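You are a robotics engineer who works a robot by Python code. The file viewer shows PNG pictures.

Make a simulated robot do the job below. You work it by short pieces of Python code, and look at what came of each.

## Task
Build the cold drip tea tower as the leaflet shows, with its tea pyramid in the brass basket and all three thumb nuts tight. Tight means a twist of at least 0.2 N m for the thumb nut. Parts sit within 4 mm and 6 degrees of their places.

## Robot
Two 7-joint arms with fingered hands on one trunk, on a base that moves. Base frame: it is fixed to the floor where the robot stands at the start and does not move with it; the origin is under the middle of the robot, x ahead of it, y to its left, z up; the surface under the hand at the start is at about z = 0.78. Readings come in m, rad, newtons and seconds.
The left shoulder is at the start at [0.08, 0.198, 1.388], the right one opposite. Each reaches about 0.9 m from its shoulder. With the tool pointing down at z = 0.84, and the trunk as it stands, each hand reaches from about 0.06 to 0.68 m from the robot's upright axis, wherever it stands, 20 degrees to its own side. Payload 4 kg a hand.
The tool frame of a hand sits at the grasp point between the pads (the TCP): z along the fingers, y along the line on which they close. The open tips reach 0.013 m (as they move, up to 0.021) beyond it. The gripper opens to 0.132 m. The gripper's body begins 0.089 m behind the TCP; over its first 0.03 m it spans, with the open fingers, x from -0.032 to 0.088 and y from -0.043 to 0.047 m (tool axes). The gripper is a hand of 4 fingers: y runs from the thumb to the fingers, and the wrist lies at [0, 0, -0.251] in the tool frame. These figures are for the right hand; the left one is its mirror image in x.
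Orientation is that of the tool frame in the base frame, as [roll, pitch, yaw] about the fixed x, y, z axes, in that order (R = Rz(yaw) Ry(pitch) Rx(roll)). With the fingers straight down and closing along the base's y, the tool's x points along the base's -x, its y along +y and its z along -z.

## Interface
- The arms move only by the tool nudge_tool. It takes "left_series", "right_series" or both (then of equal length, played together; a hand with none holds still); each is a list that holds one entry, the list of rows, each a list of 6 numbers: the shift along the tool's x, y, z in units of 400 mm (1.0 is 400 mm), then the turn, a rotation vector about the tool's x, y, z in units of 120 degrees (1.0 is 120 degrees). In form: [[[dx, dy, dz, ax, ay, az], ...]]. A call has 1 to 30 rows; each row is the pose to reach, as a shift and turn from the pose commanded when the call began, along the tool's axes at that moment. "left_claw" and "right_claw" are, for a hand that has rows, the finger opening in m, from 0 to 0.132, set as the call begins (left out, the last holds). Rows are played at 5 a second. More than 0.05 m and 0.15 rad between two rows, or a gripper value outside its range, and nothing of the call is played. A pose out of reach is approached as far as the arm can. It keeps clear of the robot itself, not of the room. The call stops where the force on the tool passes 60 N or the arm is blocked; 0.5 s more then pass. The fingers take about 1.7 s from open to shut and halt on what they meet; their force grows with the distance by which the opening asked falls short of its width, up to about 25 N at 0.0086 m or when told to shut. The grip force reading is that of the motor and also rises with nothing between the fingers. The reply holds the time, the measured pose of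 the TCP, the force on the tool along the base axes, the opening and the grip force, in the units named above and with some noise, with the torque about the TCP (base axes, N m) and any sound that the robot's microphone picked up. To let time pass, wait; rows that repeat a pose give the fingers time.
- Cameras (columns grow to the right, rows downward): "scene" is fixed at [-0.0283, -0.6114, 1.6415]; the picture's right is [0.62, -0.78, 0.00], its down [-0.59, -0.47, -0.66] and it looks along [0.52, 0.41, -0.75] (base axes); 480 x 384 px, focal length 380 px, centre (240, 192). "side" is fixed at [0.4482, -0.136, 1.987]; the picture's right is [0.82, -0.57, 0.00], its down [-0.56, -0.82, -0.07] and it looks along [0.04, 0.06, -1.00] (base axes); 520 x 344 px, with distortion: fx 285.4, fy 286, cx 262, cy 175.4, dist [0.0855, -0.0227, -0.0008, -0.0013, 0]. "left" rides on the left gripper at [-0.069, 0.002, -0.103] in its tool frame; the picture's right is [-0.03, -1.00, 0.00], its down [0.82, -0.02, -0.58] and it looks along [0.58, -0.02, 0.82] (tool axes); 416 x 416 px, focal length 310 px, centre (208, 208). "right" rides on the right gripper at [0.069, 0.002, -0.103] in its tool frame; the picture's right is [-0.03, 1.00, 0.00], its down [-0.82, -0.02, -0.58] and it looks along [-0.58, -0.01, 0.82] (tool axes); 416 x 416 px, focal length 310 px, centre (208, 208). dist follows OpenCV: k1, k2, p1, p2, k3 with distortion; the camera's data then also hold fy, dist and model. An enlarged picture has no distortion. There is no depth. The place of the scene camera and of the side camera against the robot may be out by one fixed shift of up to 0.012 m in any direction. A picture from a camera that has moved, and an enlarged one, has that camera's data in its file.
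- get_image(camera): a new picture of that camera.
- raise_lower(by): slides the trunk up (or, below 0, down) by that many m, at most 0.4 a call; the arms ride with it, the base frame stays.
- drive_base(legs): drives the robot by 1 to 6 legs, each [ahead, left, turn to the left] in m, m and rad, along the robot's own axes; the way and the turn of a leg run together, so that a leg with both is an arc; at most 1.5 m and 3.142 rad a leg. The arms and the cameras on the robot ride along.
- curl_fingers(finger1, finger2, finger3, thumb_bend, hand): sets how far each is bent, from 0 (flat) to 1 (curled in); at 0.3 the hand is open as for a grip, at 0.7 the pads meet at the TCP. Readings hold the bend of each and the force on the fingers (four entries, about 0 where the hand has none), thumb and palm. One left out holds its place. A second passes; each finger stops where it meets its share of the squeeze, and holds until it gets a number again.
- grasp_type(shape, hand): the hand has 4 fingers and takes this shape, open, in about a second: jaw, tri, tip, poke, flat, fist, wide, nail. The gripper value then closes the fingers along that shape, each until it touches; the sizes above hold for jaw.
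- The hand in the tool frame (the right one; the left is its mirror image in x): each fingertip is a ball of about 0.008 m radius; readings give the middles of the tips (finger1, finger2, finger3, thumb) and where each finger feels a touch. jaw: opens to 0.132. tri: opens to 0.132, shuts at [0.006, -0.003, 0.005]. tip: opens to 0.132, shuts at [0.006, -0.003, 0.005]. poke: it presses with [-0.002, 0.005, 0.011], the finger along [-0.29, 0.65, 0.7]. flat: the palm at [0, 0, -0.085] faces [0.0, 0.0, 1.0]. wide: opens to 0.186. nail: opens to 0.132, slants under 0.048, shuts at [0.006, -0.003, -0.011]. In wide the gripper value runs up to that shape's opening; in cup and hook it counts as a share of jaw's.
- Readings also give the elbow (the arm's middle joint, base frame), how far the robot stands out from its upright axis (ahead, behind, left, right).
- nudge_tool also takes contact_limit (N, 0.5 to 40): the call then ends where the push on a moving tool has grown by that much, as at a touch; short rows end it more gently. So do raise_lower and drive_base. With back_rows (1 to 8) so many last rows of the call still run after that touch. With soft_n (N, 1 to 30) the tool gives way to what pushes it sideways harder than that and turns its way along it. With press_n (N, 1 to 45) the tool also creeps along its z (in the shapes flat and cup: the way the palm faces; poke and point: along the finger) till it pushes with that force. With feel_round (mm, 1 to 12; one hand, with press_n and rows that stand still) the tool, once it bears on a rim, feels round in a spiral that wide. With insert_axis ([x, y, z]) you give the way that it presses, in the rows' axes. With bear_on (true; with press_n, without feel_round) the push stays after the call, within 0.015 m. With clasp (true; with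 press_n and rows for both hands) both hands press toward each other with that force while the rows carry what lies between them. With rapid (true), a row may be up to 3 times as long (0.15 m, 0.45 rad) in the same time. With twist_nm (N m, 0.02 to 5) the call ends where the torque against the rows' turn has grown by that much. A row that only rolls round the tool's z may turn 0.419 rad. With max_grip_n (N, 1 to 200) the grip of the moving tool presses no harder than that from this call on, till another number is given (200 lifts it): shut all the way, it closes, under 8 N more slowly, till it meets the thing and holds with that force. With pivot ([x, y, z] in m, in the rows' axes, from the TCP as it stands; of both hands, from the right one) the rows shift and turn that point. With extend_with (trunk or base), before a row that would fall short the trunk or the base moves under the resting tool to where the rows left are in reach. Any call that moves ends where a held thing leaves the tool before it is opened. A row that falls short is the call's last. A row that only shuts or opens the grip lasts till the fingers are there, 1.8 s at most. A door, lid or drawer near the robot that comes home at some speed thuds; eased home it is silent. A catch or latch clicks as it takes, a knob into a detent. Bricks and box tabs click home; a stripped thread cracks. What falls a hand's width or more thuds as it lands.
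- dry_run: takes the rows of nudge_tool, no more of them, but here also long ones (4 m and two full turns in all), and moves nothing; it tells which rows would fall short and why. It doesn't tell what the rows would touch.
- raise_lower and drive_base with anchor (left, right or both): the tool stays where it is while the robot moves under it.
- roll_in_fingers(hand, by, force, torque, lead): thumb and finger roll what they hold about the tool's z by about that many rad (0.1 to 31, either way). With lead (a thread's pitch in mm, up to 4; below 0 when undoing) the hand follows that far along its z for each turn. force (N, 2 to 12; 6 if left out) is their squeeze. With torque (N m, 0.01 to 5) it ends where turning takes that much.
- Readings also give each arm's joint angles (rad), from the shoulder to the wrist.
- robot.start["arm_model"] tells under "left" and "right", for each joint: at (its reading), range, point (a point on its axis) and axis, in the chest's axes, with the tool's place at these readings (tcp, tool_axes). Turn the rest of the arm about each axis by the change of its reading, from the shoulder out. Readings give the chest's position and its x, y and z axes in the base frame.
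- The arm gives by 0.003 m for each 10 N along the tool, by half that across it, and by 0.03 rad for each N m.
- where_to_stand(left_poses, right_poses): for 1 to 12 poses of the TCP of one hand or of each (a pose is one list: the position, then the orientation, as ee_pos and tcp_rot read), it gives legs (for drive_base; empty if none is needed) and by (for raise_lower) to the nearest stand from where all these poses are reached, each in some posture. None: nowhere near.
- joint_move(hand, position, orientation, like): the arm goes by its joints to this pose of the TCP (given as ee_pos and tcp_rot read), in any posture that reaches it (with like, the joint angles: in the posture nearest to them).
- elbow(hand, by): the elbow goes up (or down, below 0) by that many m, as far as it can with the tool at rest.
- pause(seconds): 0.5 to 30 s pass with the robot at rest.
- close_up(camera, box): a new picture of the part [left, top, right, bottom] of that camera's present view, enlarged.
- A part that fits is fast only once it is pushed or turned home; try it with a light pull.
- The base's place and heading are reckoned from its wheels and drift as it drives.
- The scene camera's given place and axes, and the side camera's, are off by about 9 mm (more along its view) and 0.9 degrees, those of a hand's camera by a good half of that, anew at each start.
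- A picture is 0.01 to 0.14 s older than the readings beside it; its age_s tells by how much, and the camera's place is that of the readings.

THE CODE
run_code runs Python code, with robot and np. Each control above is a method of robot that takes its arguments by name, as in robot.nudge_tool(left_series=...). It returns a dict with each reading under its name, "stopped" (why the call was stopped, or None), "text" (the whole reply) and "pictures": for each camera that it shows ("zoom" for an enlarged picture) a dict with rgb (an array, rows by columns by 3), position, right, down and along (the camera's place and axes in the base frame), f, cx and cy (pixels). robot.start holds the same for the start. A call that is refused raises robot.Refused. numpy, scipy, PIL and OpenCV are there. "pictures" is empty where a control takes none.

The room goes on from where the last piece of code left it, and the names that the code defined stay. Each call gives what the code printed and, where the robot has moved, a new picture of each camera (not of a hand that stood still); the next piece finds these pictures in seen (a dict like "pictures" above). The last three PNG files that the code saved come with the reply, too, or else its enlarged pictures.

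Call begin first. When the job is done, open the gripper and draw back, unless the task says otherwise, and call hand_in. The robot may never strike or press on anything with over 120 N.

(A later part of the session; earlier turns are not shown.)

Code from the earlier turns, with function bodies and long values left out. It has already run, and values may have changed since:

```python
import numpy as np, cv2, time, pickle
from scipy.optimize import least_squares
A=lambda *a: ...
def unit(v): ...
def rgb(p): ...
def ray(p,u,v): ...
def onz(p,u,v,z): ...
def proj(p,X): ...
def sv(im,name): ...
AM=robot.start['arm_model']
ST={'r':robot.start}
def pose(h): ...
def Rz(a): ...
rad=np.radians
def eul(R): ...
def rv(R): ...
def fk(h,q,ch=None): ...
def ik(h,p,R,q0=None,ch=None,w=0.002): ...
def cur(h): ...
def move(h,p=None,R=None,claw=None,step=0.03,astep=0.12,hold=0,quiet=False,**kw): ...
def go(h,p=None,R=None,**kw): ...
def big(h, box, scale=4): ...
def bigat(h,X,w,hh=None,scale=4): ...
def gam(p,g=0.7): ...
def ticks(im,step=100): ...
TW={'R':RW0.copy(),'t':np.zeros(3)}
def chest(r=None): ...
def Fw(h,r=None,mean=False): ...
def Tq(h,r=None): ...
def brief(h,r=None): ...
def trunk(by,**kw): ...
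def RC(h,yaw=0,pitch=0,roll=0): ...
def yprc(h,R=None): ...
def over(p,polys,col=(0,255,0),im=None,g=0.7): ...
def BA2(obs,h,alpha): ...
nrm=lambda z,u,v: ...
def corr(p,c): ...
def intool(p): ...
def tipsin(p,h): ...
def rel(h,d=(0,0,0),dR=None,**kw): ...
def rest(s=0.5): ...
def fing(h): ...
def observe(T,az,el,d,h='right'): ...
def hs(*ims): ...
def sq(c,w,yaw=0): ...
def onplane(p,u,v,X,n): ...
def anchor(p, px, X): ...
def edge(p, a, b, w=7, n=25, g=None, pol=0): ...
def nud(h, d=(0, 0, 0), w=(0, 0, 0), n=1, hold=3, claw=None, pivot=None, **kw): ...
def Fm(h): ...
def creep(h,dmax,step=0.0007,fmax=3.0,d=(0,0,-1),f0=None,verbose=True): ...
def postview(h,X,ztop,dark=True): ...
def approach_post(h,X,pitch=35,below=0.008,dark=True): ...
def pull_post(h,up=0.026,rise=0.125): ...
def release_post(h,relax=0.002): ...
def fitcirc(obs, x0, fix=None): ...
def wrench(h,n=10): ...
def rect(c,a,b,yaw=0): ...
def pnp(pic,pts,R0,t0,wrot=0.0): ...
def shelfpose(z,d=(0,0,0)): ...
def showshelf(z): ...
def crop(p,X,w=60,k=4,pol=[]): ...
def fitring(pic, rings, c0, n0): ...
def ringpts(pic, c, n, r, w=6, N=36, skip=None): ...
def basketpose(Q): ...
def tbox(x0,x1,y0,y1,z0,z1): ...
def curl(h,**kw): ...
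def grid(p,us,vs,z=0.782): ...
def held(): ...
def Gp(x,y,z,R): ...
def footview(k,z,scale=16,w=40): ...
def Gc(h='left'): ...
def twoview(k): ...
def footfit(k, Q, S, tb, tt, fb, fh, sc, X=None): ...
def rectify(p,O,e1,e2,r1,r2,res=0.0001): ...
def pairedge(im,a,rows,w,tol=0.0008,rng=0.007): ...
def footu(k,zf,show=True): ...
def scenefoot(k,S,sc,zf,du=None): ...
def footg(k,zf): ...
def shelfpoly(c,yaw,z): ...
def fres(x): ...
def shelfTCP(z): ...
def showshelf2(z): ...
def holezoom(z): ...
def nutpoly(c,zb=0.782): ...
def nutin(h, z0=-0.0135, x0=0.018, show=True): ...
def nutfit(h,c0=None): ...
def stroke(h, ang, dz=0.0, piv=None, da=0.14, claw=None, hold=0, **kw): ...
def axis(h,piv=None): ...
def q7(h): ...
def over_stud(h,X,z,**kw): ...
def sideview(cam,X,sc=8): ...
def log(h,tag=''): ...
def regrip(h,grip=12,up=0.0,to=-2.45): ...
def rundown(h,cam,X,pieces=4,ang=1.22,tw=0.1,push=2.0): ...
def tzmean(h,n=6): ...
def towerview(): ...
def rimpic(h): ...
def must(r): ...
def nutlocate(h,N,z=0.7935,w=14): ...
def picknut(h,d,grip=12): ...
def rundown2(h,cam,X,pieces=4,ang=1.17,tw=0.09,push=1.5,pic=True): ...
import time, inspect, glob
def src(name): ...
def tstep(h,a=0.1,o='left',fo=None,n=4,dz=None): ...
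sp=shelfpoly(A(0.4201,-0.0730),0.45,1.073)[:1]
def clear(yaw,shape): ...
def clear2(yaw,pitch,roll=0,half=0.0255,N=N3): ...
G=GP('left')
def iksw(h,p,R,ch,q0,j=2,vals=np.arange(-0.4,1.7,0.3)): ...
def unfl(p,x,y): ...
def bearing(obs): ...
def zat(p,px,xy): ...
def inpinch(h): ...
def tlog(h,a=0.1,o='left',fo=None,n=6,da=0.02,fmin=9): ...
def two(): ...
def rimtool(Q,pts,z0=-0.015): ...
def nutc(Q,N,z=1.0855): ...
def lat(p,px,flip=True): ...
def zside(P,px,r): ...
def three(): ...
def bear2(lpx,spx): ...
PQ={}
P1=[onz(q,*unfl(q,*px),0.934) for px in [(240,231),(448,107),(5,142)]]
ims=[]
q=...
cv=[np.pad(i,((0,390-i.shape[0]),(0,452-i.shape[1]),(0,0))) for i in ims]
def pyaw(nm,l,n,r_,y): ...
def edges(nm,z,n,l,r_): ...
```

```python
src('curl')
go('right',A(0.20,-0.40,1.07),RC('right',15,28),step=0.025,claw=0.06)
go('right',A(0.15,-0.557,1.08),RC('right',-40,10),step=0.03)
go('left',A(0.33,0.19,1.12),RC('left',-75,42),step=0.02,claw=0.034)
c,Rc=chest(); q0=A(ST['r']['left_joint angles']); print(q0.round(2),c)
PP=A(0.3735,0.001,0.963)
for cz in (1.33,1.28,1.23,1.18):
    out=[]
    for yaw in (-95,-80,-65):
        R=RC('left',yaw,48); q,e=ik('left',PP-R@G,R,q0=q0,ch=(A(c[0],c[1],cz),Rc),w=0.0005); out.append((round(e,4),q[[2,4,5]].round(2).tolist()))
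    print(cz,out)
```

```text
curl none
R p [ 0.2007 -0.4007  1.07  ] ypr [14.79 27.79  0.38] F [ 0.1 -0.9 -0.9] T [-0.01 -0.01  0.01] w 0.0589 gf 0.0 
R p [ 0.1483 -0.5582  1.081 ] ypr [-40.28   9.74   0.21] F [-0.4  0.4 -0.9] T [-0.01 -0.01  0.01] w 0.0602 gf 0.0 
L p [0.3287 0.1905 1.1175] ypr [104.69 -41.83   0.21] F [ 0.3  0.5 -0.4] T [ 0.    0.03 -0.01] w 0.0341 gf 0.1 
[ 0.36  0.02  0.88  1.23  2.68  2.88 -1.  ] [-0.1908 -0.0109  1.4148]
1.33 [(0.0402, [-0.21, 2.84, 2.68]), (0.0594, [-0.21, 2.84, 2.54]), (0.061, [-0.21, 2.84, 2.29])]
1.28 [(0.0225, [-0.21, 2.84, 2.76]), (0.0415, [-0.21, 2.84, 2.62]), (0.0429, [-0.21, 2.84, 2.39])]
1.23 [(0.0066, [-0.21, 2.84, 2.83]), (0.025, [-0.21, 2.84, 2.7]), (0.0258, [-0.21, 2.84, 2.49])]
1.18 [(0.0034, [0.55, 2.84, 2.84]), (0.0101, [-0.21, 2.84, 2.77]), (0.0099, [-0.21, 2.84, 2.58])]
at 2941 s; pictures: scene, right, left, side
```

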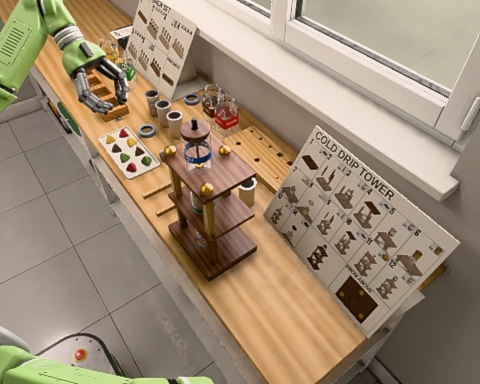

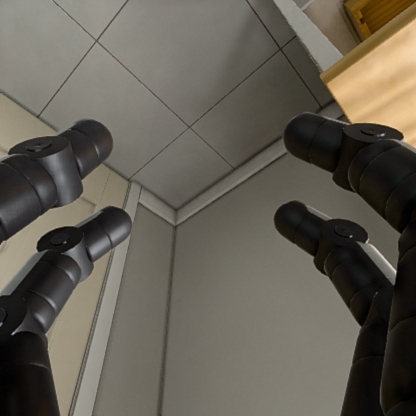

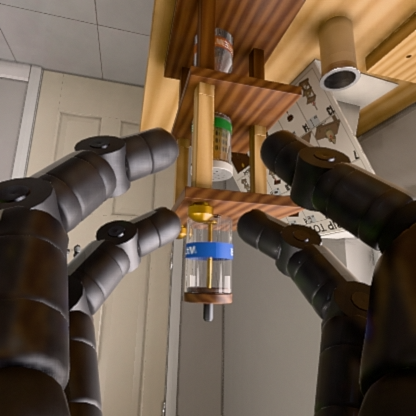

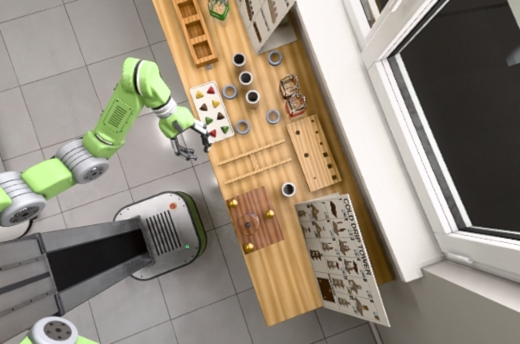

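```python
lo,hi=np.array(AM['left']['range']).T
def margin(h,p,R,ch,q0,vals=(0.3,0.7,1.0,1.25,1.5)):
    best=(-9,None)
    for v in vals:
        def f(q):
            qq=np.insert(q,2,v); pp,RR,_=fk(h,qq,ch); return np.r_[pp-p,0.3*rv(RR@R.T)]
        s_=least_squares(f,np.delete(q0,2),max_nfev=40); qq=np.insert(s_.x,2,v)
        if np.linalg.norm(s_.fun)<1e-3:
            m=min(np.min(qq-lo),np.min(hi-qq))
            if m>best[0]: best=(round(float(m),2),qq.round(2).tolist())
    return best
for du,dv in ((0,0),(0.08,0),(0.15,0),(0.08,0.12),(0.15,0.15),(0.15,0.25)):
    for cz in (1.28,1.2,1.12):
        print(du,dv,cz,[margin('left',PP-RC('left',y,48)@G,RC('left',y,48),(A(c[0]+du,c[1]+dv,cz),Rc),q0,vals=(0.6,1.0,1.4))[0] for y in (-95,-70)])
```

```text
0 0 1.28 [-0.24, -0.32]
0 0 1.2 [-0.08, -0.2]
0 0 1.12 [-0.63, -0.04]
0.08 0 1.28 [-0.12, -0.27]
0.08 0 1.2 [-0.57, -0.09]
0.08 0 1.12 [-0.44, -0.68]
0.15 0 1.28 [-0.62, -0.24]
0.15 0 1.2 [-0.64, -0.11]
0.15 0 1.12 [-9, -0.75]
0.08 0.12 1.28 [-0.31, -0.24]
0.08 0.12 1.2 [-0.18, -0.08]
0.08 0.12 1.12 [-0.62, 0.01]
0.15 0.15 1.28 [-0.29, -0.15]
0.15 0.15 1.2 [-0.91, 0.04]
0.15 0.15 1.12 [-0.52, 0.17]
0.15 0.25 1.28 [-0.33, -0.08]
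0.15 0.25 1.2 [-0.2, -0.0]
0.15 0.25 1.12 [-0.96, 0.15]
at 2941 s; pictures: none, as the robot has not moved
```

```python
print(np.round(AM['left']['axis'],2).tolist()); print(np.round(AM['left']['at'],2))
rng=np.random.default_rng(0)
def gik(h,p,R,ch,n=14):
    lo,hi=np.array(AM[h]['range']).T; out=[]
    for i in range(n):
        q0=lo+(hi-lo)*rng.uniform(0.1,0.9,7)
        def f(q):
            pp,RR,_=fk(h,q,ch); return np.r_[pp-p,0.3*rv(RR@R.T)]
        s_=least_squares(f,q0,bounds=(lo+0.08,hi-0.08),max_nfev=40)
        if np.linalg.norm(s_.fun)<1e-3: out.append(s_.x.round(2))
    return out
t0_=time.time()
for cz in (1.3,1.15):
    sol=gik('left',PP-RC('left',-85,48)@G,RC('left',-85,48),(A(c[0],c[1],cz),Rc)); print(cz,len(sol),[s_.tolist() for s_ in sol[:4]])
print(time.time()-t0_)
def bp(p,R): return [float(x) for x in TW['R'].T@(A(p)-TW['t'])]+[float(x) for x in eul(TW['R'].T@R)]
poses=[bp(PP-RC('left',y,48)@G+A(0,dv,0),RC('left',y,48)) for y,dv in ((-95,0),(-70,0),(-93,0.06))]
print(robot.where_to_stand(left_poses=poses)['text'])
```

```text
[[-0.0, 0.0, 1.0], [-0.39, -0.92, -0.0], [-0.39, -0.92, -0.0], [-0.39, -0.92, -0.0], [-0.82, 0.34, -0.47], [-0.66, 0.56, 0.5], [-0.0, 0.0, 1.0]]
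[-0.4  -0.75  1.66  1.15  1.87  2.83 -2.44]
1.3 1 [[-0.05, 0.28, 0.48, 1.29, 1.68, -2.27, -1.89]]
1.15 2 [[-0.05, 0.41, 0.73, 1.22, 2.07, -2.66, -1.34], [-0.05, 0.22, 1.2, 0.79, 1.85, -2.46, -1.63]]
8.246615886688232
legs: [[0.075, 0.0, 0.0]]
by: 0.0
at 2941 s; pictures: scene, side
```

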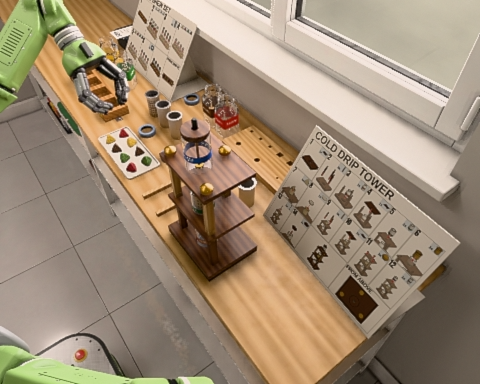

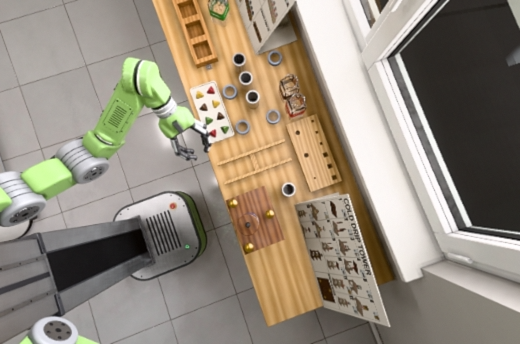

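```python
G2=A(0.018,0,0.005); PP=A(0.3735,0.001,0.972)
q0=A(ST['r']['left_joint angles'])
for du in (0,0.08):
  for cz in (1.32,1.25):
    for pt in (30,35):
        print(du,cz,pt,[(y,margin('left',PP-RC('left',y,pt)@G2,RC('left',y,pt),(A(c[0]+du,c[1],cz),Rc),q0,vals=(0.6,1.0,1.4))[0]) for y in (-95,-70,-8,15)])
```

```text
0 1.32 30 [(-95, 0.15), (-70, 0.1), (-8, 0.6), (15, 0.66)]
0 1.32 35 [(-95, 0.02), (-70, -0.05), (-8, 0.54), (15, 0.76)]
0 1.25 30 [(-95, 0.22), (-70, 0.2), (-8, 0.6), (15, 0.49)]
0 1.25 35 [(-95, 0.08), (-70, 0.13), (-8, 0.63), (15, 0.62)]
0.08 1.32 30 [(-95, 0.2), (-70, 0.21), (-8, 0.62), (15, 0.61)]
0.08 1.32 35 [(-95, 0.13), (-70, 0.03), (-8, 0.64), (15, 0.66)]
0.08 1.25 30 [(-95, -0.73), (-70, 0.15), (-8, 0.4), (15, 0.26)]
0.08 1.25 35 [(-95, -0.38), (-70, 0.15), (-8, 0.6), (15, 0.39)]
at 2941 s; pictures: none, as the robot has not moved
```

```python
go('left',A(0.35,0.19,1.15),RC('left',-80,32),step=0.02)
must(trunk(1.25-chest()[0][2])); brief('left'); brief('right')
RP=RC('left',-90,30)
go('left',A(0.3735,0.075,0.975)-RP@G2,RP,step=0.015); print(np.round(ST['r']['left_joint angles'],2))
Q=big('left',[120,120,300,330],4); sv(ticks(gam(Q,0.6),50),'a.png')
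```

```text
L p [0.349  0.1893 1.149 ] ypr [ 99.7  -31.91  -0.09] F [ 0.5 -0.5  0. ] T [-0.03  0.03  0.  ] w 0.0354 gf 0.1 
chest [-0.1913 -0.011   1.253 ] None
L p [0.3509 0.1903 0.9848] ypr [ 99.82 -31.91  -0.09] F [0.3 0.9 0.3] T [-0.02 -0.03 -0.03] w 0.0354 gf 0.1 
R p [ 0.1477 -0.556   0.9146] ypr [-40.16   9.63   0.21] F [-0.3 -0.3  0.1] T [ 0.03 -0.02 -0.02] w 0.0602 gf 0.1 
L p [0.3706 0.0943 0.9702] ypr [ 89.96 -30.14   0.21] F [ 0.1 -0.7  0. ] T [ 0.    0.   -0.02] w 0.0354 gf 0.0 
[ 0.04  0.18  1.11  0.76  2.56  2.72 -0.96]
at 2948 s; pictures: scene, right, left, side, a.png
```

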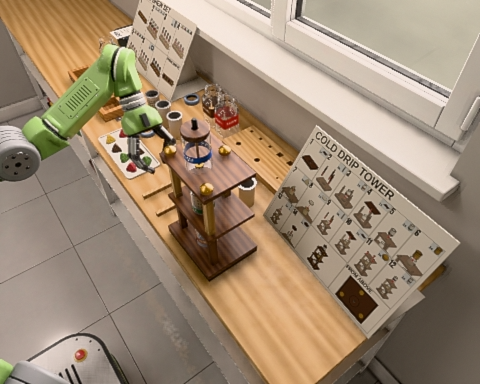

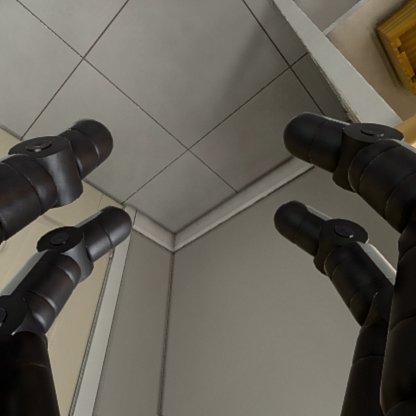

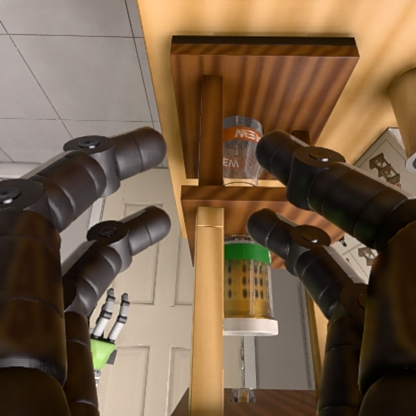

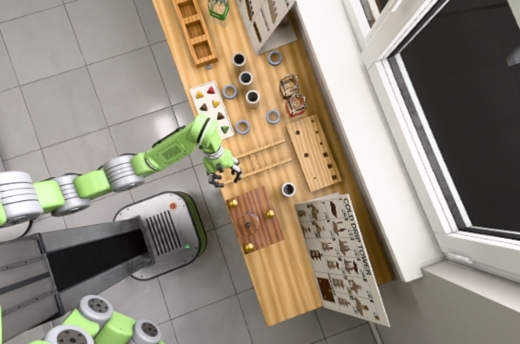

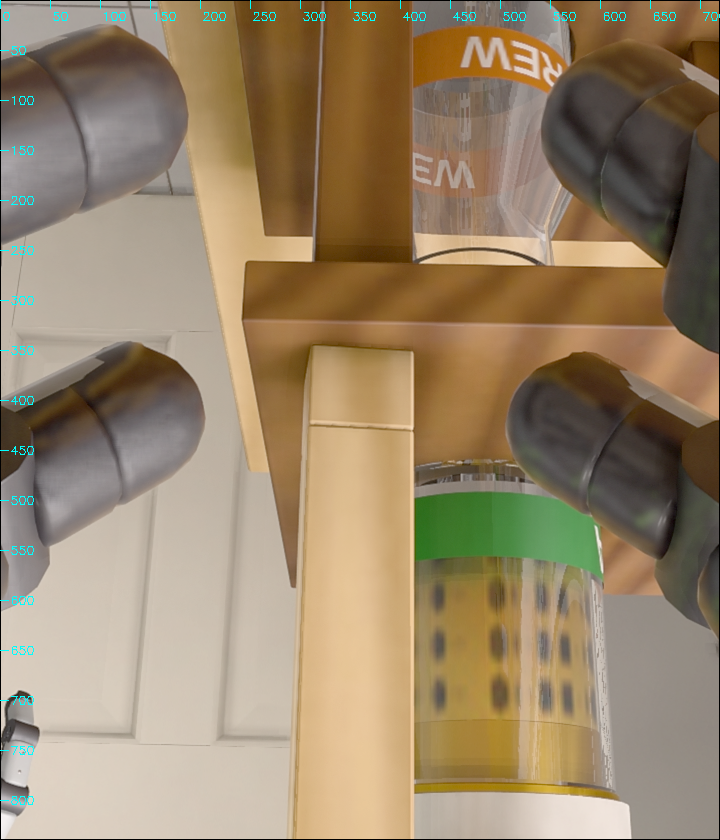

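```python
def linefit(Q,p1,p2,w=6,N=25,ridge=False):
    im=cv2.GaussianBlur((rgb(Q).astype(np.float32)/255)**0.6,(0,0),1.0); p1=A(p1,);p2=A(p2); t=unit(p2-p1); nn=A(-t[1],t[0]); s=np.arange(-w,w+.01,.1); out=[]
    for k in np.linspace(0.08,0.92,N):
        q=p1+k*(p2-p1); pr=0
        for j in (-1,0,1):
            XY=q+j*t+s[:,None]*nn-0.5; pr=pr+cv2.remap(im,XY[None,:,0].astype(np.float32),XY[None,:,1].astype(np.float32),cv2.INTER_LINEAR)[0]
        Gd=np.linalg.norm(pr[20:]-pr[:-20],axis=1); out.append(q+s[Gd.argmax()+10]*nn)
    return A(out)
def ang(Q,pts,z):
    P=A([onz(Q,*q,z)[:2] for q in pts]); f=least_squares(lambda x:(P[:,1]-x[0]-x[1]*(P[:,0]-P[0,0]))*1000,[P[0,1],0],loss='cauchy',f_scale=0.1,x_scale=[.001,.02]); return round(float(np.degrees(np.arctan(f.x[1]))),2),P.mean(0).round(4)
Q2=big('left',[170,180,290,240],8)
ZM=0.934
def sc(px): return ((px[0]/4+120-170)*8,(px[1]/4+120-180)*8)
e1=linefit(Q2,sc((312,346)),sc((413,351))); e2=linefit(Q2,sc((250,320)),sc((640,326))); e3=linefit(Q2,sc((310,424)),sc((413,429)))
print('foot',ang(Q2,e1,ZM),'shelf',ang(Q2,e2,ZM),'seam',ang(Q2,e3,ZM+0.0145))
print('width',np.linalg.norm(onz(Q2,*sc((312,346)),ZM)-onz(Q2,*sc((413,351)),ZM)))
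im=gam(Q2,0.6).copy()
for q in np.vstack([e1,e2,e3]): cv2.circle(im,(int(q[0]),int(q[1])),1,(0,255,0),-1)
sv(ticks(im,50),'a.png')
Q3=big('left',[165,28,365,90],4); e4=linefit(Q3,(35,52),(750,70),w=10); print('base edge',ang(Q3,e4,0.805)); im=gam(Q3,0.5).copy()
for q in e4: cv2.circle(im,(int(q[0]),int(q[1])),1,(0,255,0),-1)
sv(ticks(im,50),'b.png')
```

```text
foot (-4.33, array([0.3733, 0.0069])) shelf (1.76, array([0.3868, 0.0181])) seam (-4.02, array([0.3734, 0.0058]))
width 0.017934457332384638
base edge (1.8, array([0.4114, 0.0381]))
at 2948 s; pictures: a.png, b.png
```

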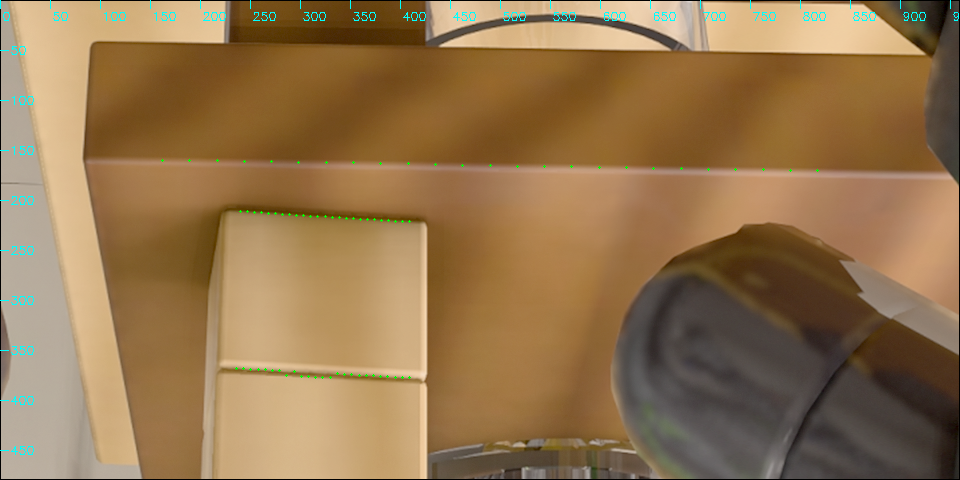

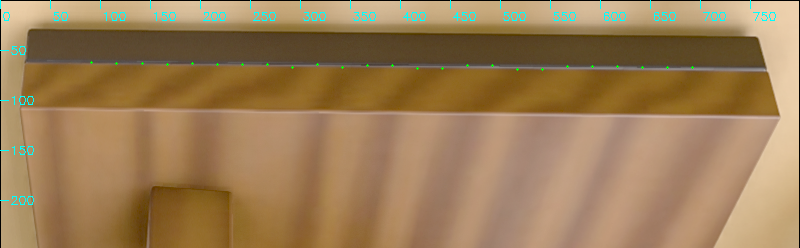

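```python
PC=A(0.3726,-0.0021,0.967); RP=RC('left',-94,30)
go('left',PC+A(0.002,0.03,0)-RP@G2,RP,step=0.012)
must(go('left',PC-RP@G2,RP,step=0.005,contact_limit=2)); print(np.round(ST['r']['left_joint angles'],2))
Q=big('left',[130,110,290,290],4.5); gp=Q['pt']+Q['Rt']@G2; print(gp)
def sqr(c,yaw,w=0.009): return A([A(c)+Rz(rad(yaw))@A(sx*w,sy*w,0) for sx,sy in ((1,1),(1,-1),(-1,-1),(-1,1),(1,1))])
sv(ticks(over(Q,[sqr(A(gp[0],gp[1],ZM),-4.3),sqr(gp,-4.3)],g=0.6),50),'a.png')
```

```text
L p [0.3743 0.0466 0.9633] ypr [ 85.9  -29.85   0.26] F [ 1.  -0.6  0.3] T [-0.01  0.01  0.01] w 0.0354 gf 0.1 
L p [0.3728 0.0177 0.9612] ypr [ 85.95 -30.08   0.03] F [-0.1  0.6 -0.1] T [ 0.   -0.01  0.03] w 0.0354 gf 0.1 
[-0.12  0.26  0.97  0.83  2.65  2.6  -0.79]
[ 0.3718 -0.001   0.9658]
at 2951 s; pictures: scene, left, side, a.png
```

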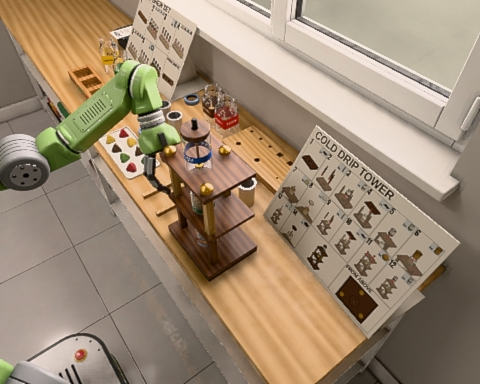

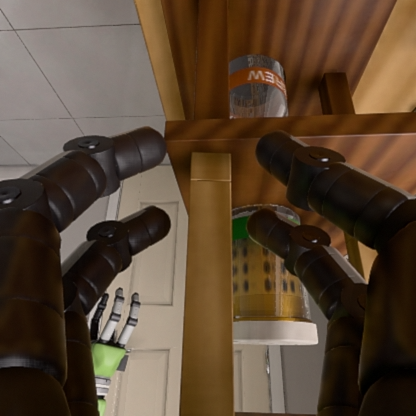

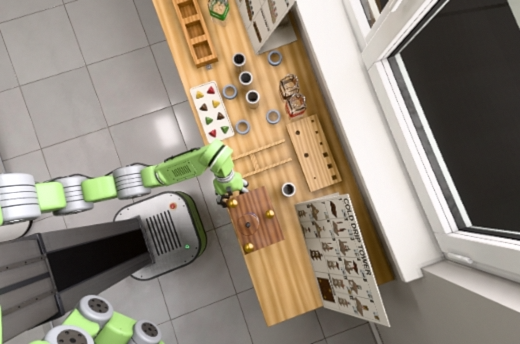

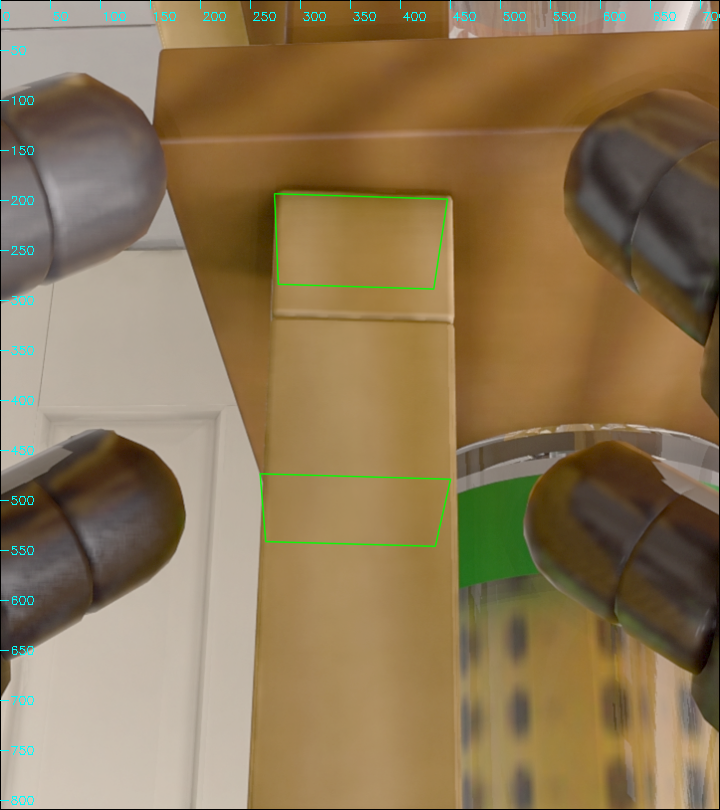

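```python
nud('left',[0.0004,0.0003,0]); f0,t0=wrench('left',8)
r=move('left',claw=0.0,hold=8,max_grip_n=16); fing('left')
def tzp(n=4):
    Fs=[];Ts=[]
    for i in range(n):
        r=rest(0.5); Fs.append(Fw('left',r,True)); Ts.append(Tq('left',r))
    F=np.mean(Fs,0)-f0; T=np.mean(Ts,0)-t0; R=pose('left')[1]; tz=(T-np.cross(R@G2,F))[2]
    print('yaw %.1f'%yprc('left',R)[0],'F',F.round(1),'Tz %.3f'%tz,'ff',r['left_finger forces'][:5],'w',r['left_grip_width']); return tz,F
tzp()
ims=[ticks(gam(big('left',[150,105,270,260],3),0.6),50)]
for i in range(3):
    p,R=cur('left'); must(nud('left',w=[0,0,0.05],n=4,hold=2,pivot=p+R@G2)); tz,F=tzp()
    ims.append(ticks(gam(big('left',[150,105,270,260],3),0.6),50))
    if abs(tz)>0.12 or np.linalg.norm(F)>3: break
sv(hs(*ims),'a.png')
```

```text
L p [0.3734 0.0164 0.9615] ypr [ 85.84 -29.91   0.15] F [ 0.1  0.4 -1.7] T [ 0.06 -0.02  0.  ] w 0.0038 gf 16.0 
  ff [0.0, 13.5, 13.6, 0.0, 0.0, 0.0] tips [[-0.0178, 0.0059, 0.0048], [0.0176, 0.0157, 0.0041], [0.0173, -0.0138, 0.0047], [-0.0185, -0.0042, 0.0041]] {'left_touch': [None, [0.0178, 0.0089, 0.0046], [0.0178, -0.0091, 0.0036], None]}
yaw -94.2 F [ 0.1 -0.3 -2.2] Tz -0.003 ff [0.0, 13.5, 13.5, 0.1, 0.1] w 0.0038
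yaw -91.3 F [ 0.5 -0.4 -1.7] Tz -0.063 ff [0.0, 13.4, 14.0, 0.0, 0.1] w 0.0038
yaw -88.6 F [ 0.  -0.3 -0.6] Tz -0.092 ff [0.0, 14.4, 14.6, 0.1, 0.1] w 0.0039
yaw -86.1 F [-0.3 -0.4 -0.8] Tz -0.156 ff [0.0, 15.3, 14.9, 0.0, 0.1] w 0.0039
at 2971 s; pictures: scene, left, side, a.png
```

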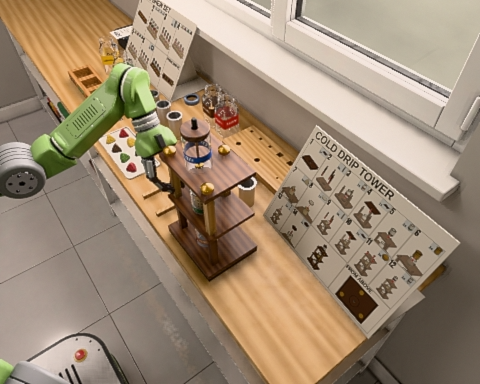

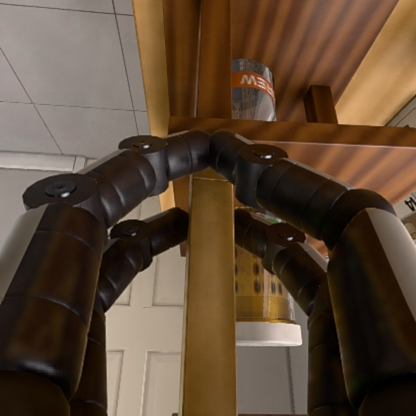

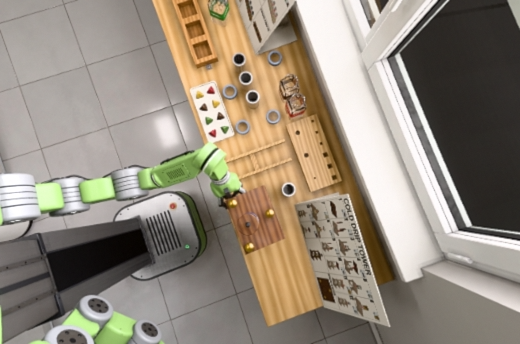

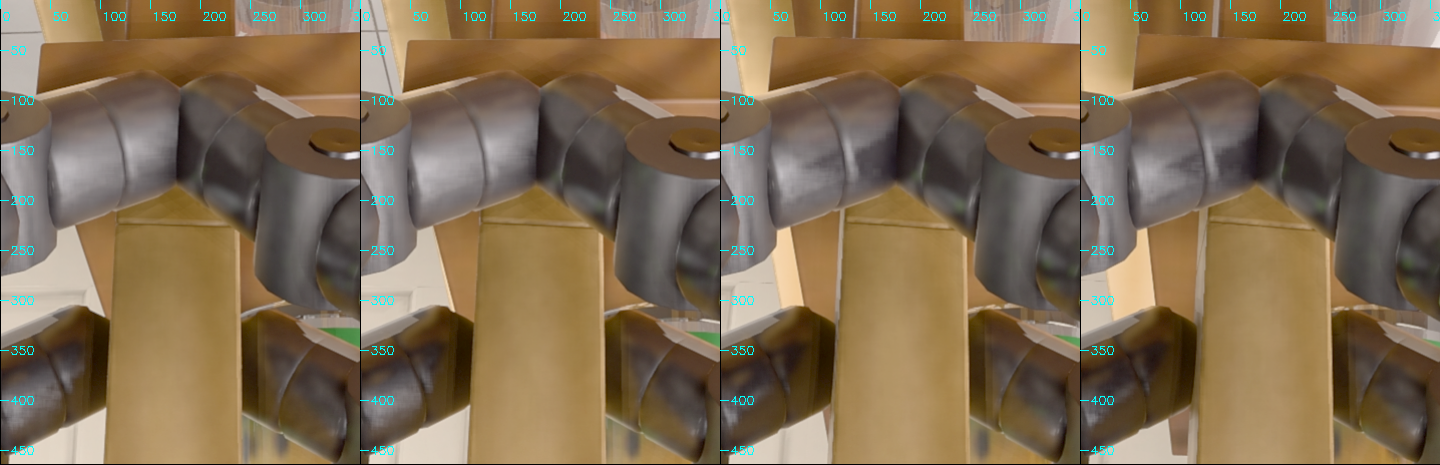

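```python
def meas(tag=''):
    Q=big('left',[160,105,330,200],5); gp=Q['pt']+Q['Rt']@G2
    best=None
    # predicted seam and shelf lower edge
    out=[]
    for y0 in (-4,0):
        pass
    a1=proj(Q,A(gp[0]-0.007,gp[1]+0.009,ZM+0.0135)); a2=proj(Q,A(gp[0]+0.007,gp[1]+0.009,ZM+0.0135))
    b1=proj(Q,A(0.362,0.0185,ZM-0.011)); b2=proj(Q,A(0.412,0.0195,ZM-0.011))
    im=gam(Q,0.55).copy(); return Q,im,(a1,a2,b1,b2)
Q,im,pp=meas(); print(np.round(pp,0)); sv(ticks(im,50),'a.png')
print(bigat('side',A(0.42,-0.09,1.07),70,70,6) is not None)
sv(ticks(over(bigat('side',A(0.42,-0.09,1.07),70,70,6),sp,g=0.8),50),'b.png')
```

```text
[[177. 364.]
 [332. 374.]
 [174.  58.]
 [722.  93.]]
True
at 2971 s; pictures: a.png, b.png
```

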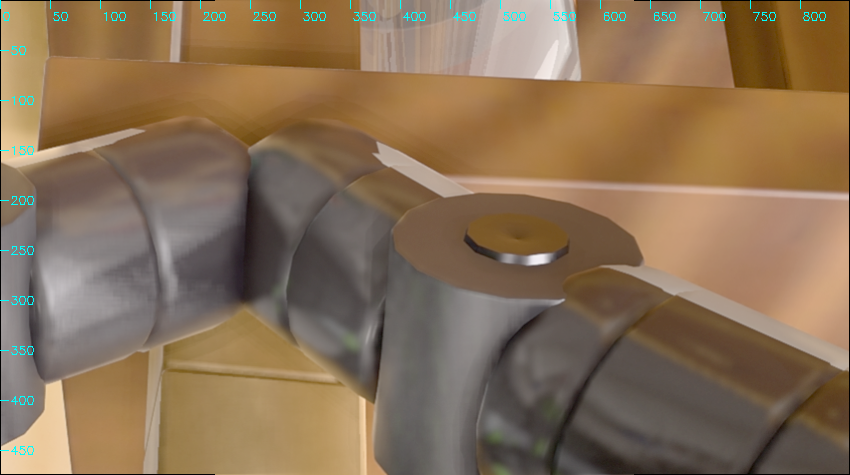

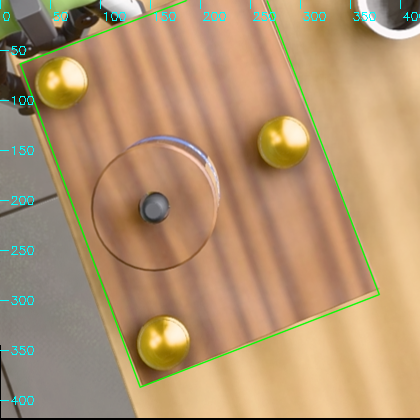

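```python
def relang(Q,s1,s2,b1,b2):
    e1=linefit(Q,s1,s2,w=7); e2=linefit(Q,b1,b2,w=7); a1=ang(Q,e1,ZM+0.0135); a2=ang(Q,e2,ZM-0.011); print('seam',a1,'shelf',a2,'rel %.1f'%(a1[0]-a2[0]))
    im=gam(Q,0.55).copy()
    for q in np.vstack([e1,e2]): cv2.circle(im,(int(q[0]),int(q[1])),1,(0,255,0),-1)
    return ticks(im,50)
sv(relang(Q,(165,369),(335,382),(60,57),(840,93)),'a.png')
```

```text
seam (-7.02, array([0.3705, 0.0052])) shelf (2.56, array([0.387 , 0.0191])) rel -9.6
at 2971 s; pictures: a.png
```

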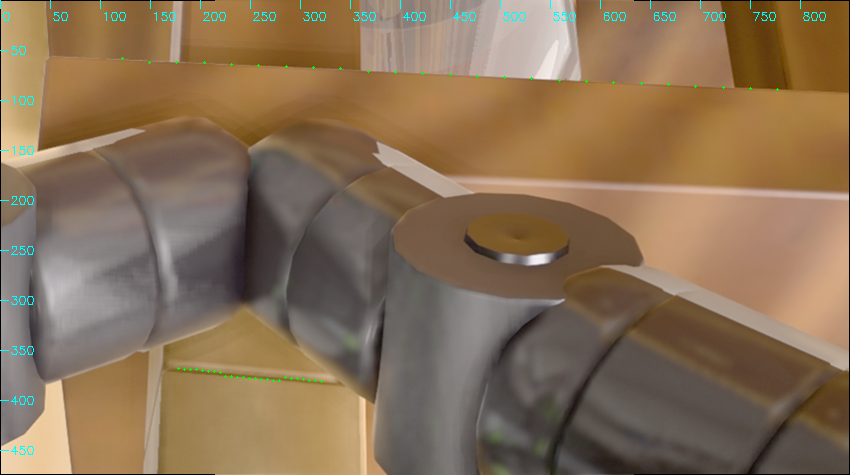

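```python
move('left',claw=0.0,hold=4,max_grip_n=24,quiet=True); tzp()
def look():
    return np.vstack([ticks(gam(big('left',[170,108,260,198],4),0.55),50)[:360,:360],ticks(gam(bigat('scene',A(0.3715,-0.0015,0.95),36,36,10),0.7),50)[:358,:360] if False else cv2.resize(gam(bigat('scene',A(0.3715,-0.0015,0.95),36,36,10),0.7),(360,360))])
ims=[look()]
for i in range(3):
    p,R=cur('left'); must(nud('left',w=[0,0,0.05],n=4,hold=2,pivot=p+R@G2)); tz,F=tzp(5)
    ims.append(look())
    if abs(tz)>0.27 or np.linalg.norm(F)>3.5: break
sv(hs(*ims),'a.png'); sv(ticks(over(bigat('side',A(0.42,-0.09,1.07),70,70,6),sp,g=0.8),50),'b.png')
```

```text
yaw -86.1 F [-0.6 -0.4 -1.4] Tz -0.167 ff [0.0, 21.1, 20.8, 0.0, 0.0] w 0.0041
yaw -83.2 F [-1.  -0.6 -1.2] Tz -0.189 ff [0.1, 22.0, 21.1, 0.1, 0.0] w 0.0041
yaw -80.2 F [-0.9 -0.6 -1.1] Tz -0.244 ff [0.0, 22.9, 21.8, 0.1, 0.0] w 0.0042
yaw -77.7 F [-1.4 -0.5 -1.3] Tz -0.281 ff [0.0, 23.9, 22.6, 0.1, 0.1] w 0.0042
at 2989 s; pictures: scene, left, side, a.png, b.png
```

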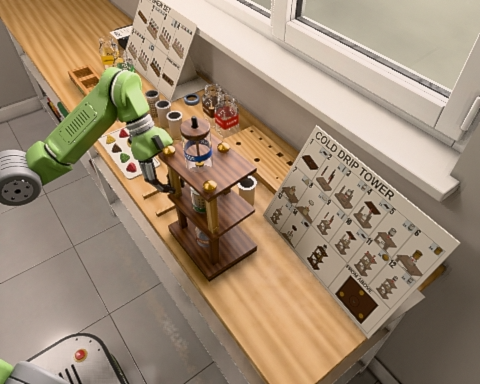

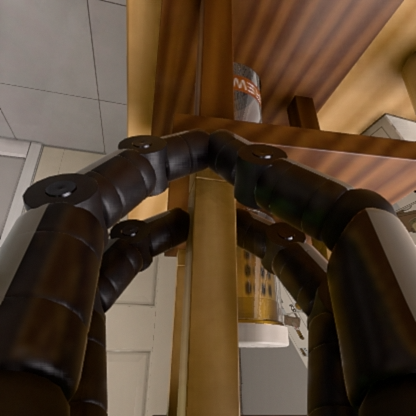

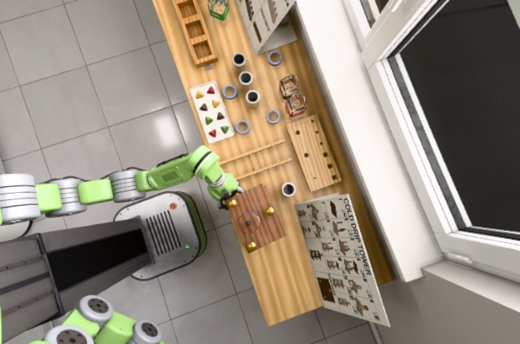

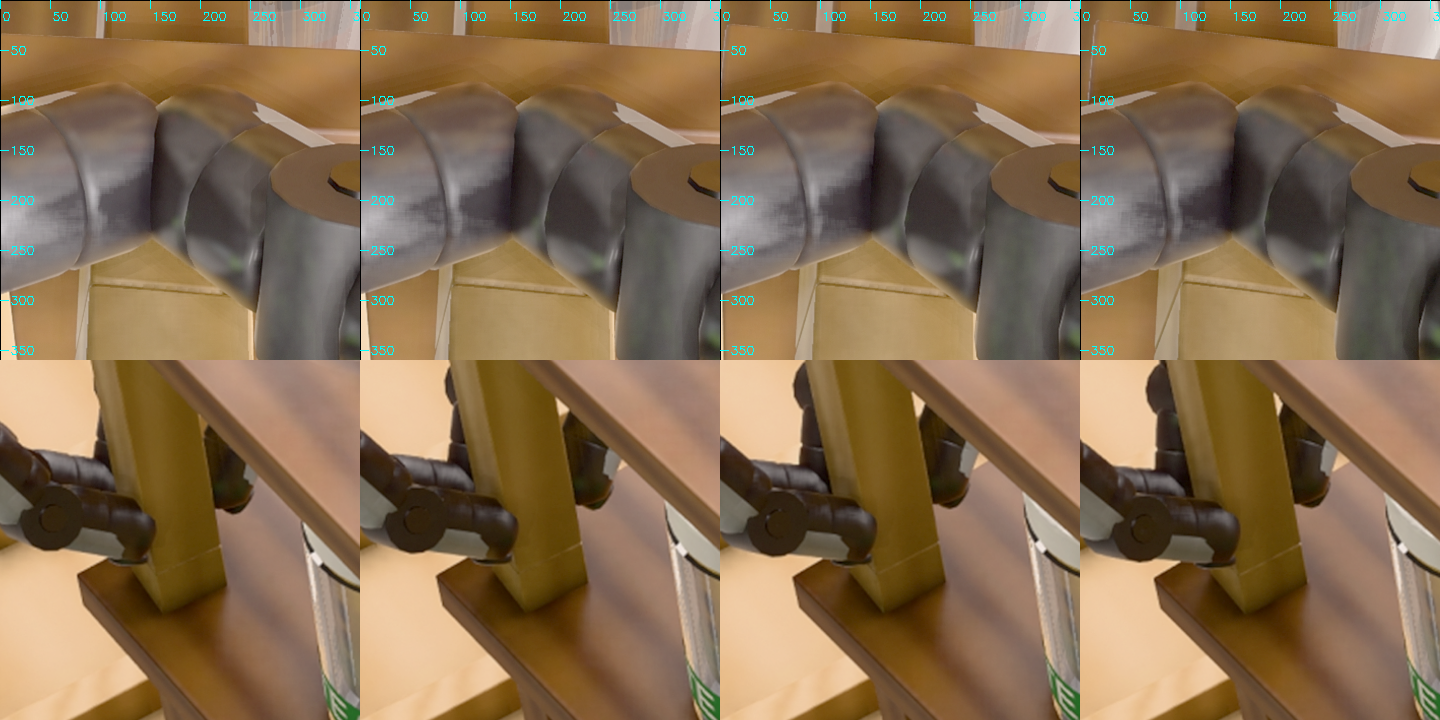

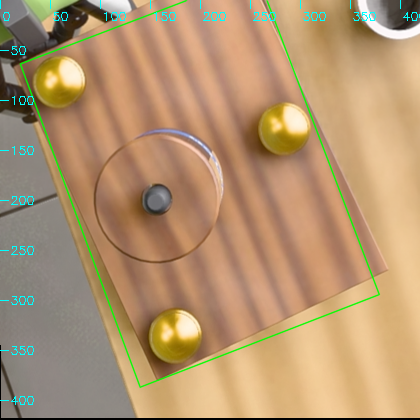

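```python
for i in range(8):
    p,R=cur('left'); must(nud('left',w=[0,0,-0.045],n=5,hold=2,pivot=p+R@G2)); tz,F=tzp(3)
    if tz>-0.02: break
nud('left',[0,0,0],claw=0.036,hold=7); fing('left')
R=cur('left')[1]; back=-unit(A(R[0,2],R[1,2],0))
must(rel('left',back*0.035,step=0.006))
RP=RC('left',-90,30); go('left',A(0.3735,0.075,0.975)-RP@G2,RP,step=0.012,hold=2)
Q2=big('left',[170,180,290,240],8); sv(ticks(gam(Q2,0.6),50),'a.png'); sv(ticks(over(bigat('side',A(0.42,-0.09,1.07),70,70,6),sp,g=0.8),50),'b.png')
```

```text
yaw -79.7 F [-0.8 -0.6 -0.9] Tz -0.116 ff [0.0, 22.3, 21.6, 0.0, 0.0] w 0.0042
yaw -82.1 F [-0.7 -0.4 -1. ] Tz -0.079 ff [0.1, 21.8, 21.0, 0.0, 0.0] w 0.0042
yaw -84.6 F [ 0.5 -0.9 -0.7] Tz -0.047 ff [0.0, 20.6, 21.3, 0.1, 0.0] w 0.0042
yaw -86.8 F [ 0.6 -0.9 -1. ] Tz -0.014 ff [0.0, 20.2, 20.9, 0.0, 0.0] w 0.0041
  ff [0.0, 0.0, 0.1, 0.0, 0.0, 0.1] tips [[-0.0174, 0.0265, 0.0053], [0.0178, 0.0263, 0.0047], [0.0189, -0.026, 0.0048], [-0.0189, -0.0259, 0.0054]] {'left_touch': [None, [0.0192, 0.0084, 0.004], [0.0183, -0.0085, 0.0038], None]}
L p [0.3679 0.0512 0.9617] ypr [ 93.29 -29.91   0.38] F [0.2 0.3 0.1] T [-0.01  0.03 -0.03] w 0.0368 gf 0.1 
L p [0.3708 0.0935 0.9704] ypr [ 89.85 -29.97   0.09] F [-1.2  0.8  0.1] T [-0.04 -0.02  0.01] w 0.0368 gf 0.0
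at 3010 s; pictures: scene, left, side, a.png, b.png
```

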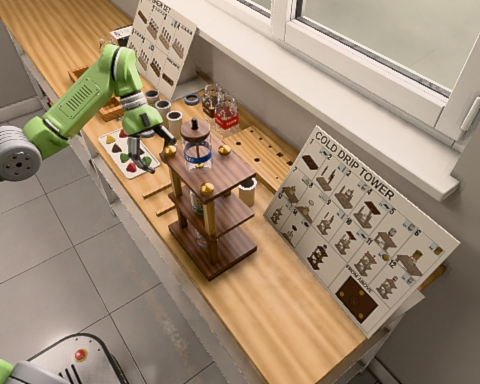

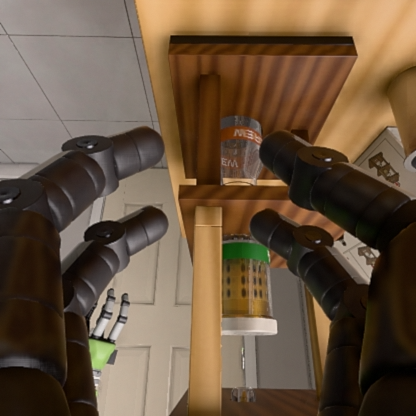

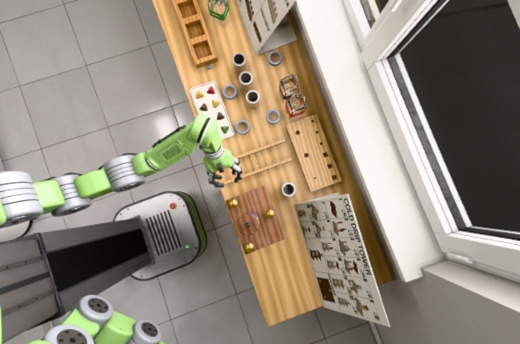

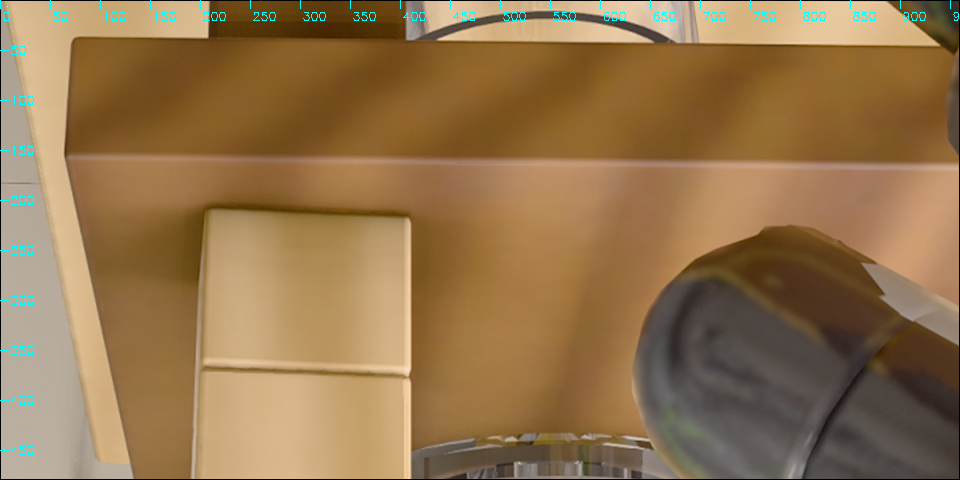

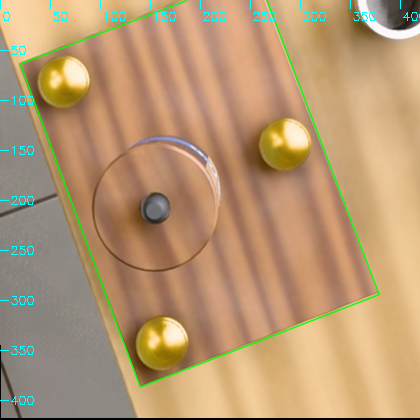

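```python
def postmeas(f1,f2,s1,s2):
    res=[]
    for k in range(2):
        Q2=big('left',[170,180,290,240],8)
        e1=linefit(Q2,f1,f2); e2=linefit(Q2,s1,s2)
        Q3=big('left',[165,28,365,90],4); e4=linefit(Q3,(35,60),(750,66),w=10)
        res.append((ang(Q2,e1,ZM)[0],ang(Q2,e2,ZM)[0],ang(Q3,e4,0.805)[0]))
    print('post, mid shelf, base:',res)
    im=gam(Q2,0.6).copy(); im2=gam(Q3,0.5).copy()
    for q in np.vstack([e1,e2]): cv2.circle(im,(int(q[0]),int(q[1])),1,(0,255,0),-1)
    for q in e4: cv2.circle(im2,(int(q[0]),int(q[1])),1,(0,255,0),-1)
    sv(ticks(im,50),'a.png'); sv(ticks(im2,50),'b.png'); return Q3
Q3=postmeas((207,208),(410,216),(80,155),(900,166))
```

```text
post, mid shelf, base: [(-2.8, 2.01, 1.73), (-2.78, 2.02, 1.73)]
at 3010 s; pictures: a.png, b.png
```

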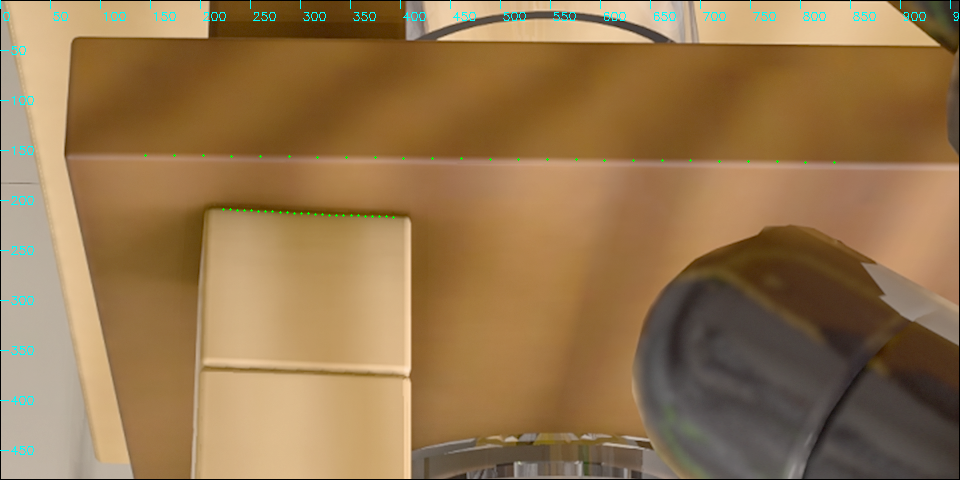

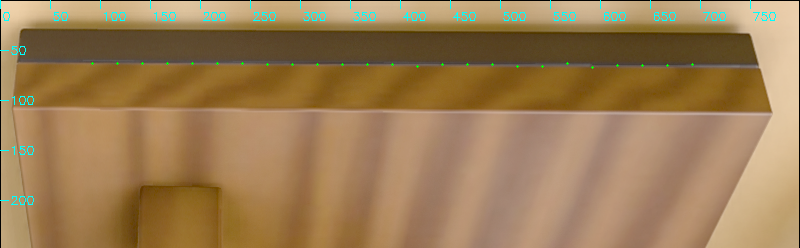

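```python
def turnpost(start=-96,tmax=0.27,extra=4):
    global f0,t0
    RP=RC('left',start,30)
    go('left',PC+A(0.003,0.03,0)-RP@G2,RP,step=0.012)
    must(go('left',PC+A(0.0005,0,0)-RP@G2,RP,step=0.005,contact_limit=2))
    f0,t0=wrench('left',8)
    r=move('left',claw=0.0,hold=9,max_grip_n=24); fing('left'); tz,F=tzp(3)
    assert np.linalg.norm(F)<4
    n=0
    for i in range(14):
        if abs(tz)<tmax:
            p,R=cur('left'); must(nud('left',w=[0,0,0.05 if abs(tz)<0.2 else 0.025],n=4,hold=2,pivot=p+R@G2))
        else: n+=1
        tz,F=tzp(3 if abs(tz)<0.2 else 6)
        if n>=extra or np.linalg.norm(F)>3.5 or abs(tz)>0.34 or yprc('left',pose('left')[1])[0]>-70: break
turnpost()
sv(ticks(over(bigat('side',A(0.42,-0.09,1.07),70,70,6),sp,g=0.8),50),'b.png')
```

```text
L p [0.375  0.0466 0.9611] ypr [ 84.12 -29.91   0.44] F [-0.4 -0.  -0.4] T [-0.01 -0.03  0.  ] w 0.0368 gf 0.0 
L p [0.3725 0.0175 0.9611] ypr [ 84.06 -29.91   0.32] F [-0.1  0.6  0.2] T [-0.02  0.03  0.01] w 0.0368 gf 0.1 
L p [0.3727 0.0151 0.9611] ypr [ 84.23 -29.91   0.26] F [ 0.3 -0.8 -1.5] T [0.04 0.01 0.03] w 0.0029 gf 24.1 
  ff [0.0, 20.4, 20.9, 0.0, 0.1, 0.0] tips [[-0.0177, 0.0039, 0.005], [0.0179, 0.0121, 0.0038], [0.0178, -0.0144, 0.0043], [-0.0188, -0.0048, 0.004]] {'left_touch': [None, [0.0183, 0.0083, 0.0037], [0.0191, -0.0105, 0.0045], None]}
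yaw -95.8 F [ 0.4 -0.6 -1.2] Tz 0.008 ff [0.0, 20.4, 20.9, 0.1, 0.1] w 0.0029
yaw -93.4 F [-0.4 -0.9 -0.5] Tz -0.091 ff [0.0, 21.1, 20.6, 0.0, 0.0] w 0.0029
yaw -90.6 F [-0.7  0.1 -1.1] Tz -0.141 ff [0.0, 21.4, 20.8, 0.1, 0.1] w 0.0029
yaw -87.8 F [-0.7 -0.9 -0.7] Tz -0.180 ff [0.0, 22.0, 21.1, 0.0, 0.0] w 0.0026
yaw -84.9 F [-1.5 -0.6 -1.1] Tz -0.176 ff [0.0, 22.4, 21.2, 0.0, 0.0] w 0.0026
yaw -82.5 F [-1.4 -0.5 -1. ] Tz -0.231 ff [0.0, 23.2, 21.9, 0.0, 0.0] w 0.0026
yaw -81.0 F [-1.2 -0.2 -1. ] Tz -0.246 ff [0.0, 23.6, 22.3, 0.1, 0.1] w 0.0026
yaw -79.6 F [-1.4 -0.7 -0.7] Tz -0.260 ff [0.0, 24.1, 22.6, 0.0, 0.0] w 0.0026
yaw -78.0 F [-1.3 -0.4 -1.4] Tz -0.255 ff [0.0, 24.1, 22.7, 0.1, 0.0] w 0.0026
yaw -76.7 F [-1.3 -0.6 -1.3] Tz -0.230 ff [0.1, 24.0, 22.8, 0.1, 0.0] w 0.0026
yaw -75.1 F [-1.4 -0.4 -1. ] Tz -0.280 ff [0.0, 24.8, 23.4, 0.0, 0.0] w 0.0026
yaw -75.0 F [-1.4 -0.4 -0.8] Tz -0.251 ff [0.1, 24.6, 23.2, 0.0, 0.1] w 0.0026
yaw -73.8 F [-1.3 -0.5 -1.2] Tz -0.251 ff [0.1, 24.6, 23.2, 0.1, 0.0] w 0.0026
yaw -72.3 F [-1.7 -0.4 -0.8] Tz -0.300 ff [0.1, 25.3, 23.8, 0.0, 0.0] w 0.0026
yaw -72.3 F [-1.3 -0.6 -0.8] Tz -0.255 ff [0.0, 25.0, 23.5, 0.1, 0.0] w 0.0026
at 3076 s; pictures: scene, left, side, b.png
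```

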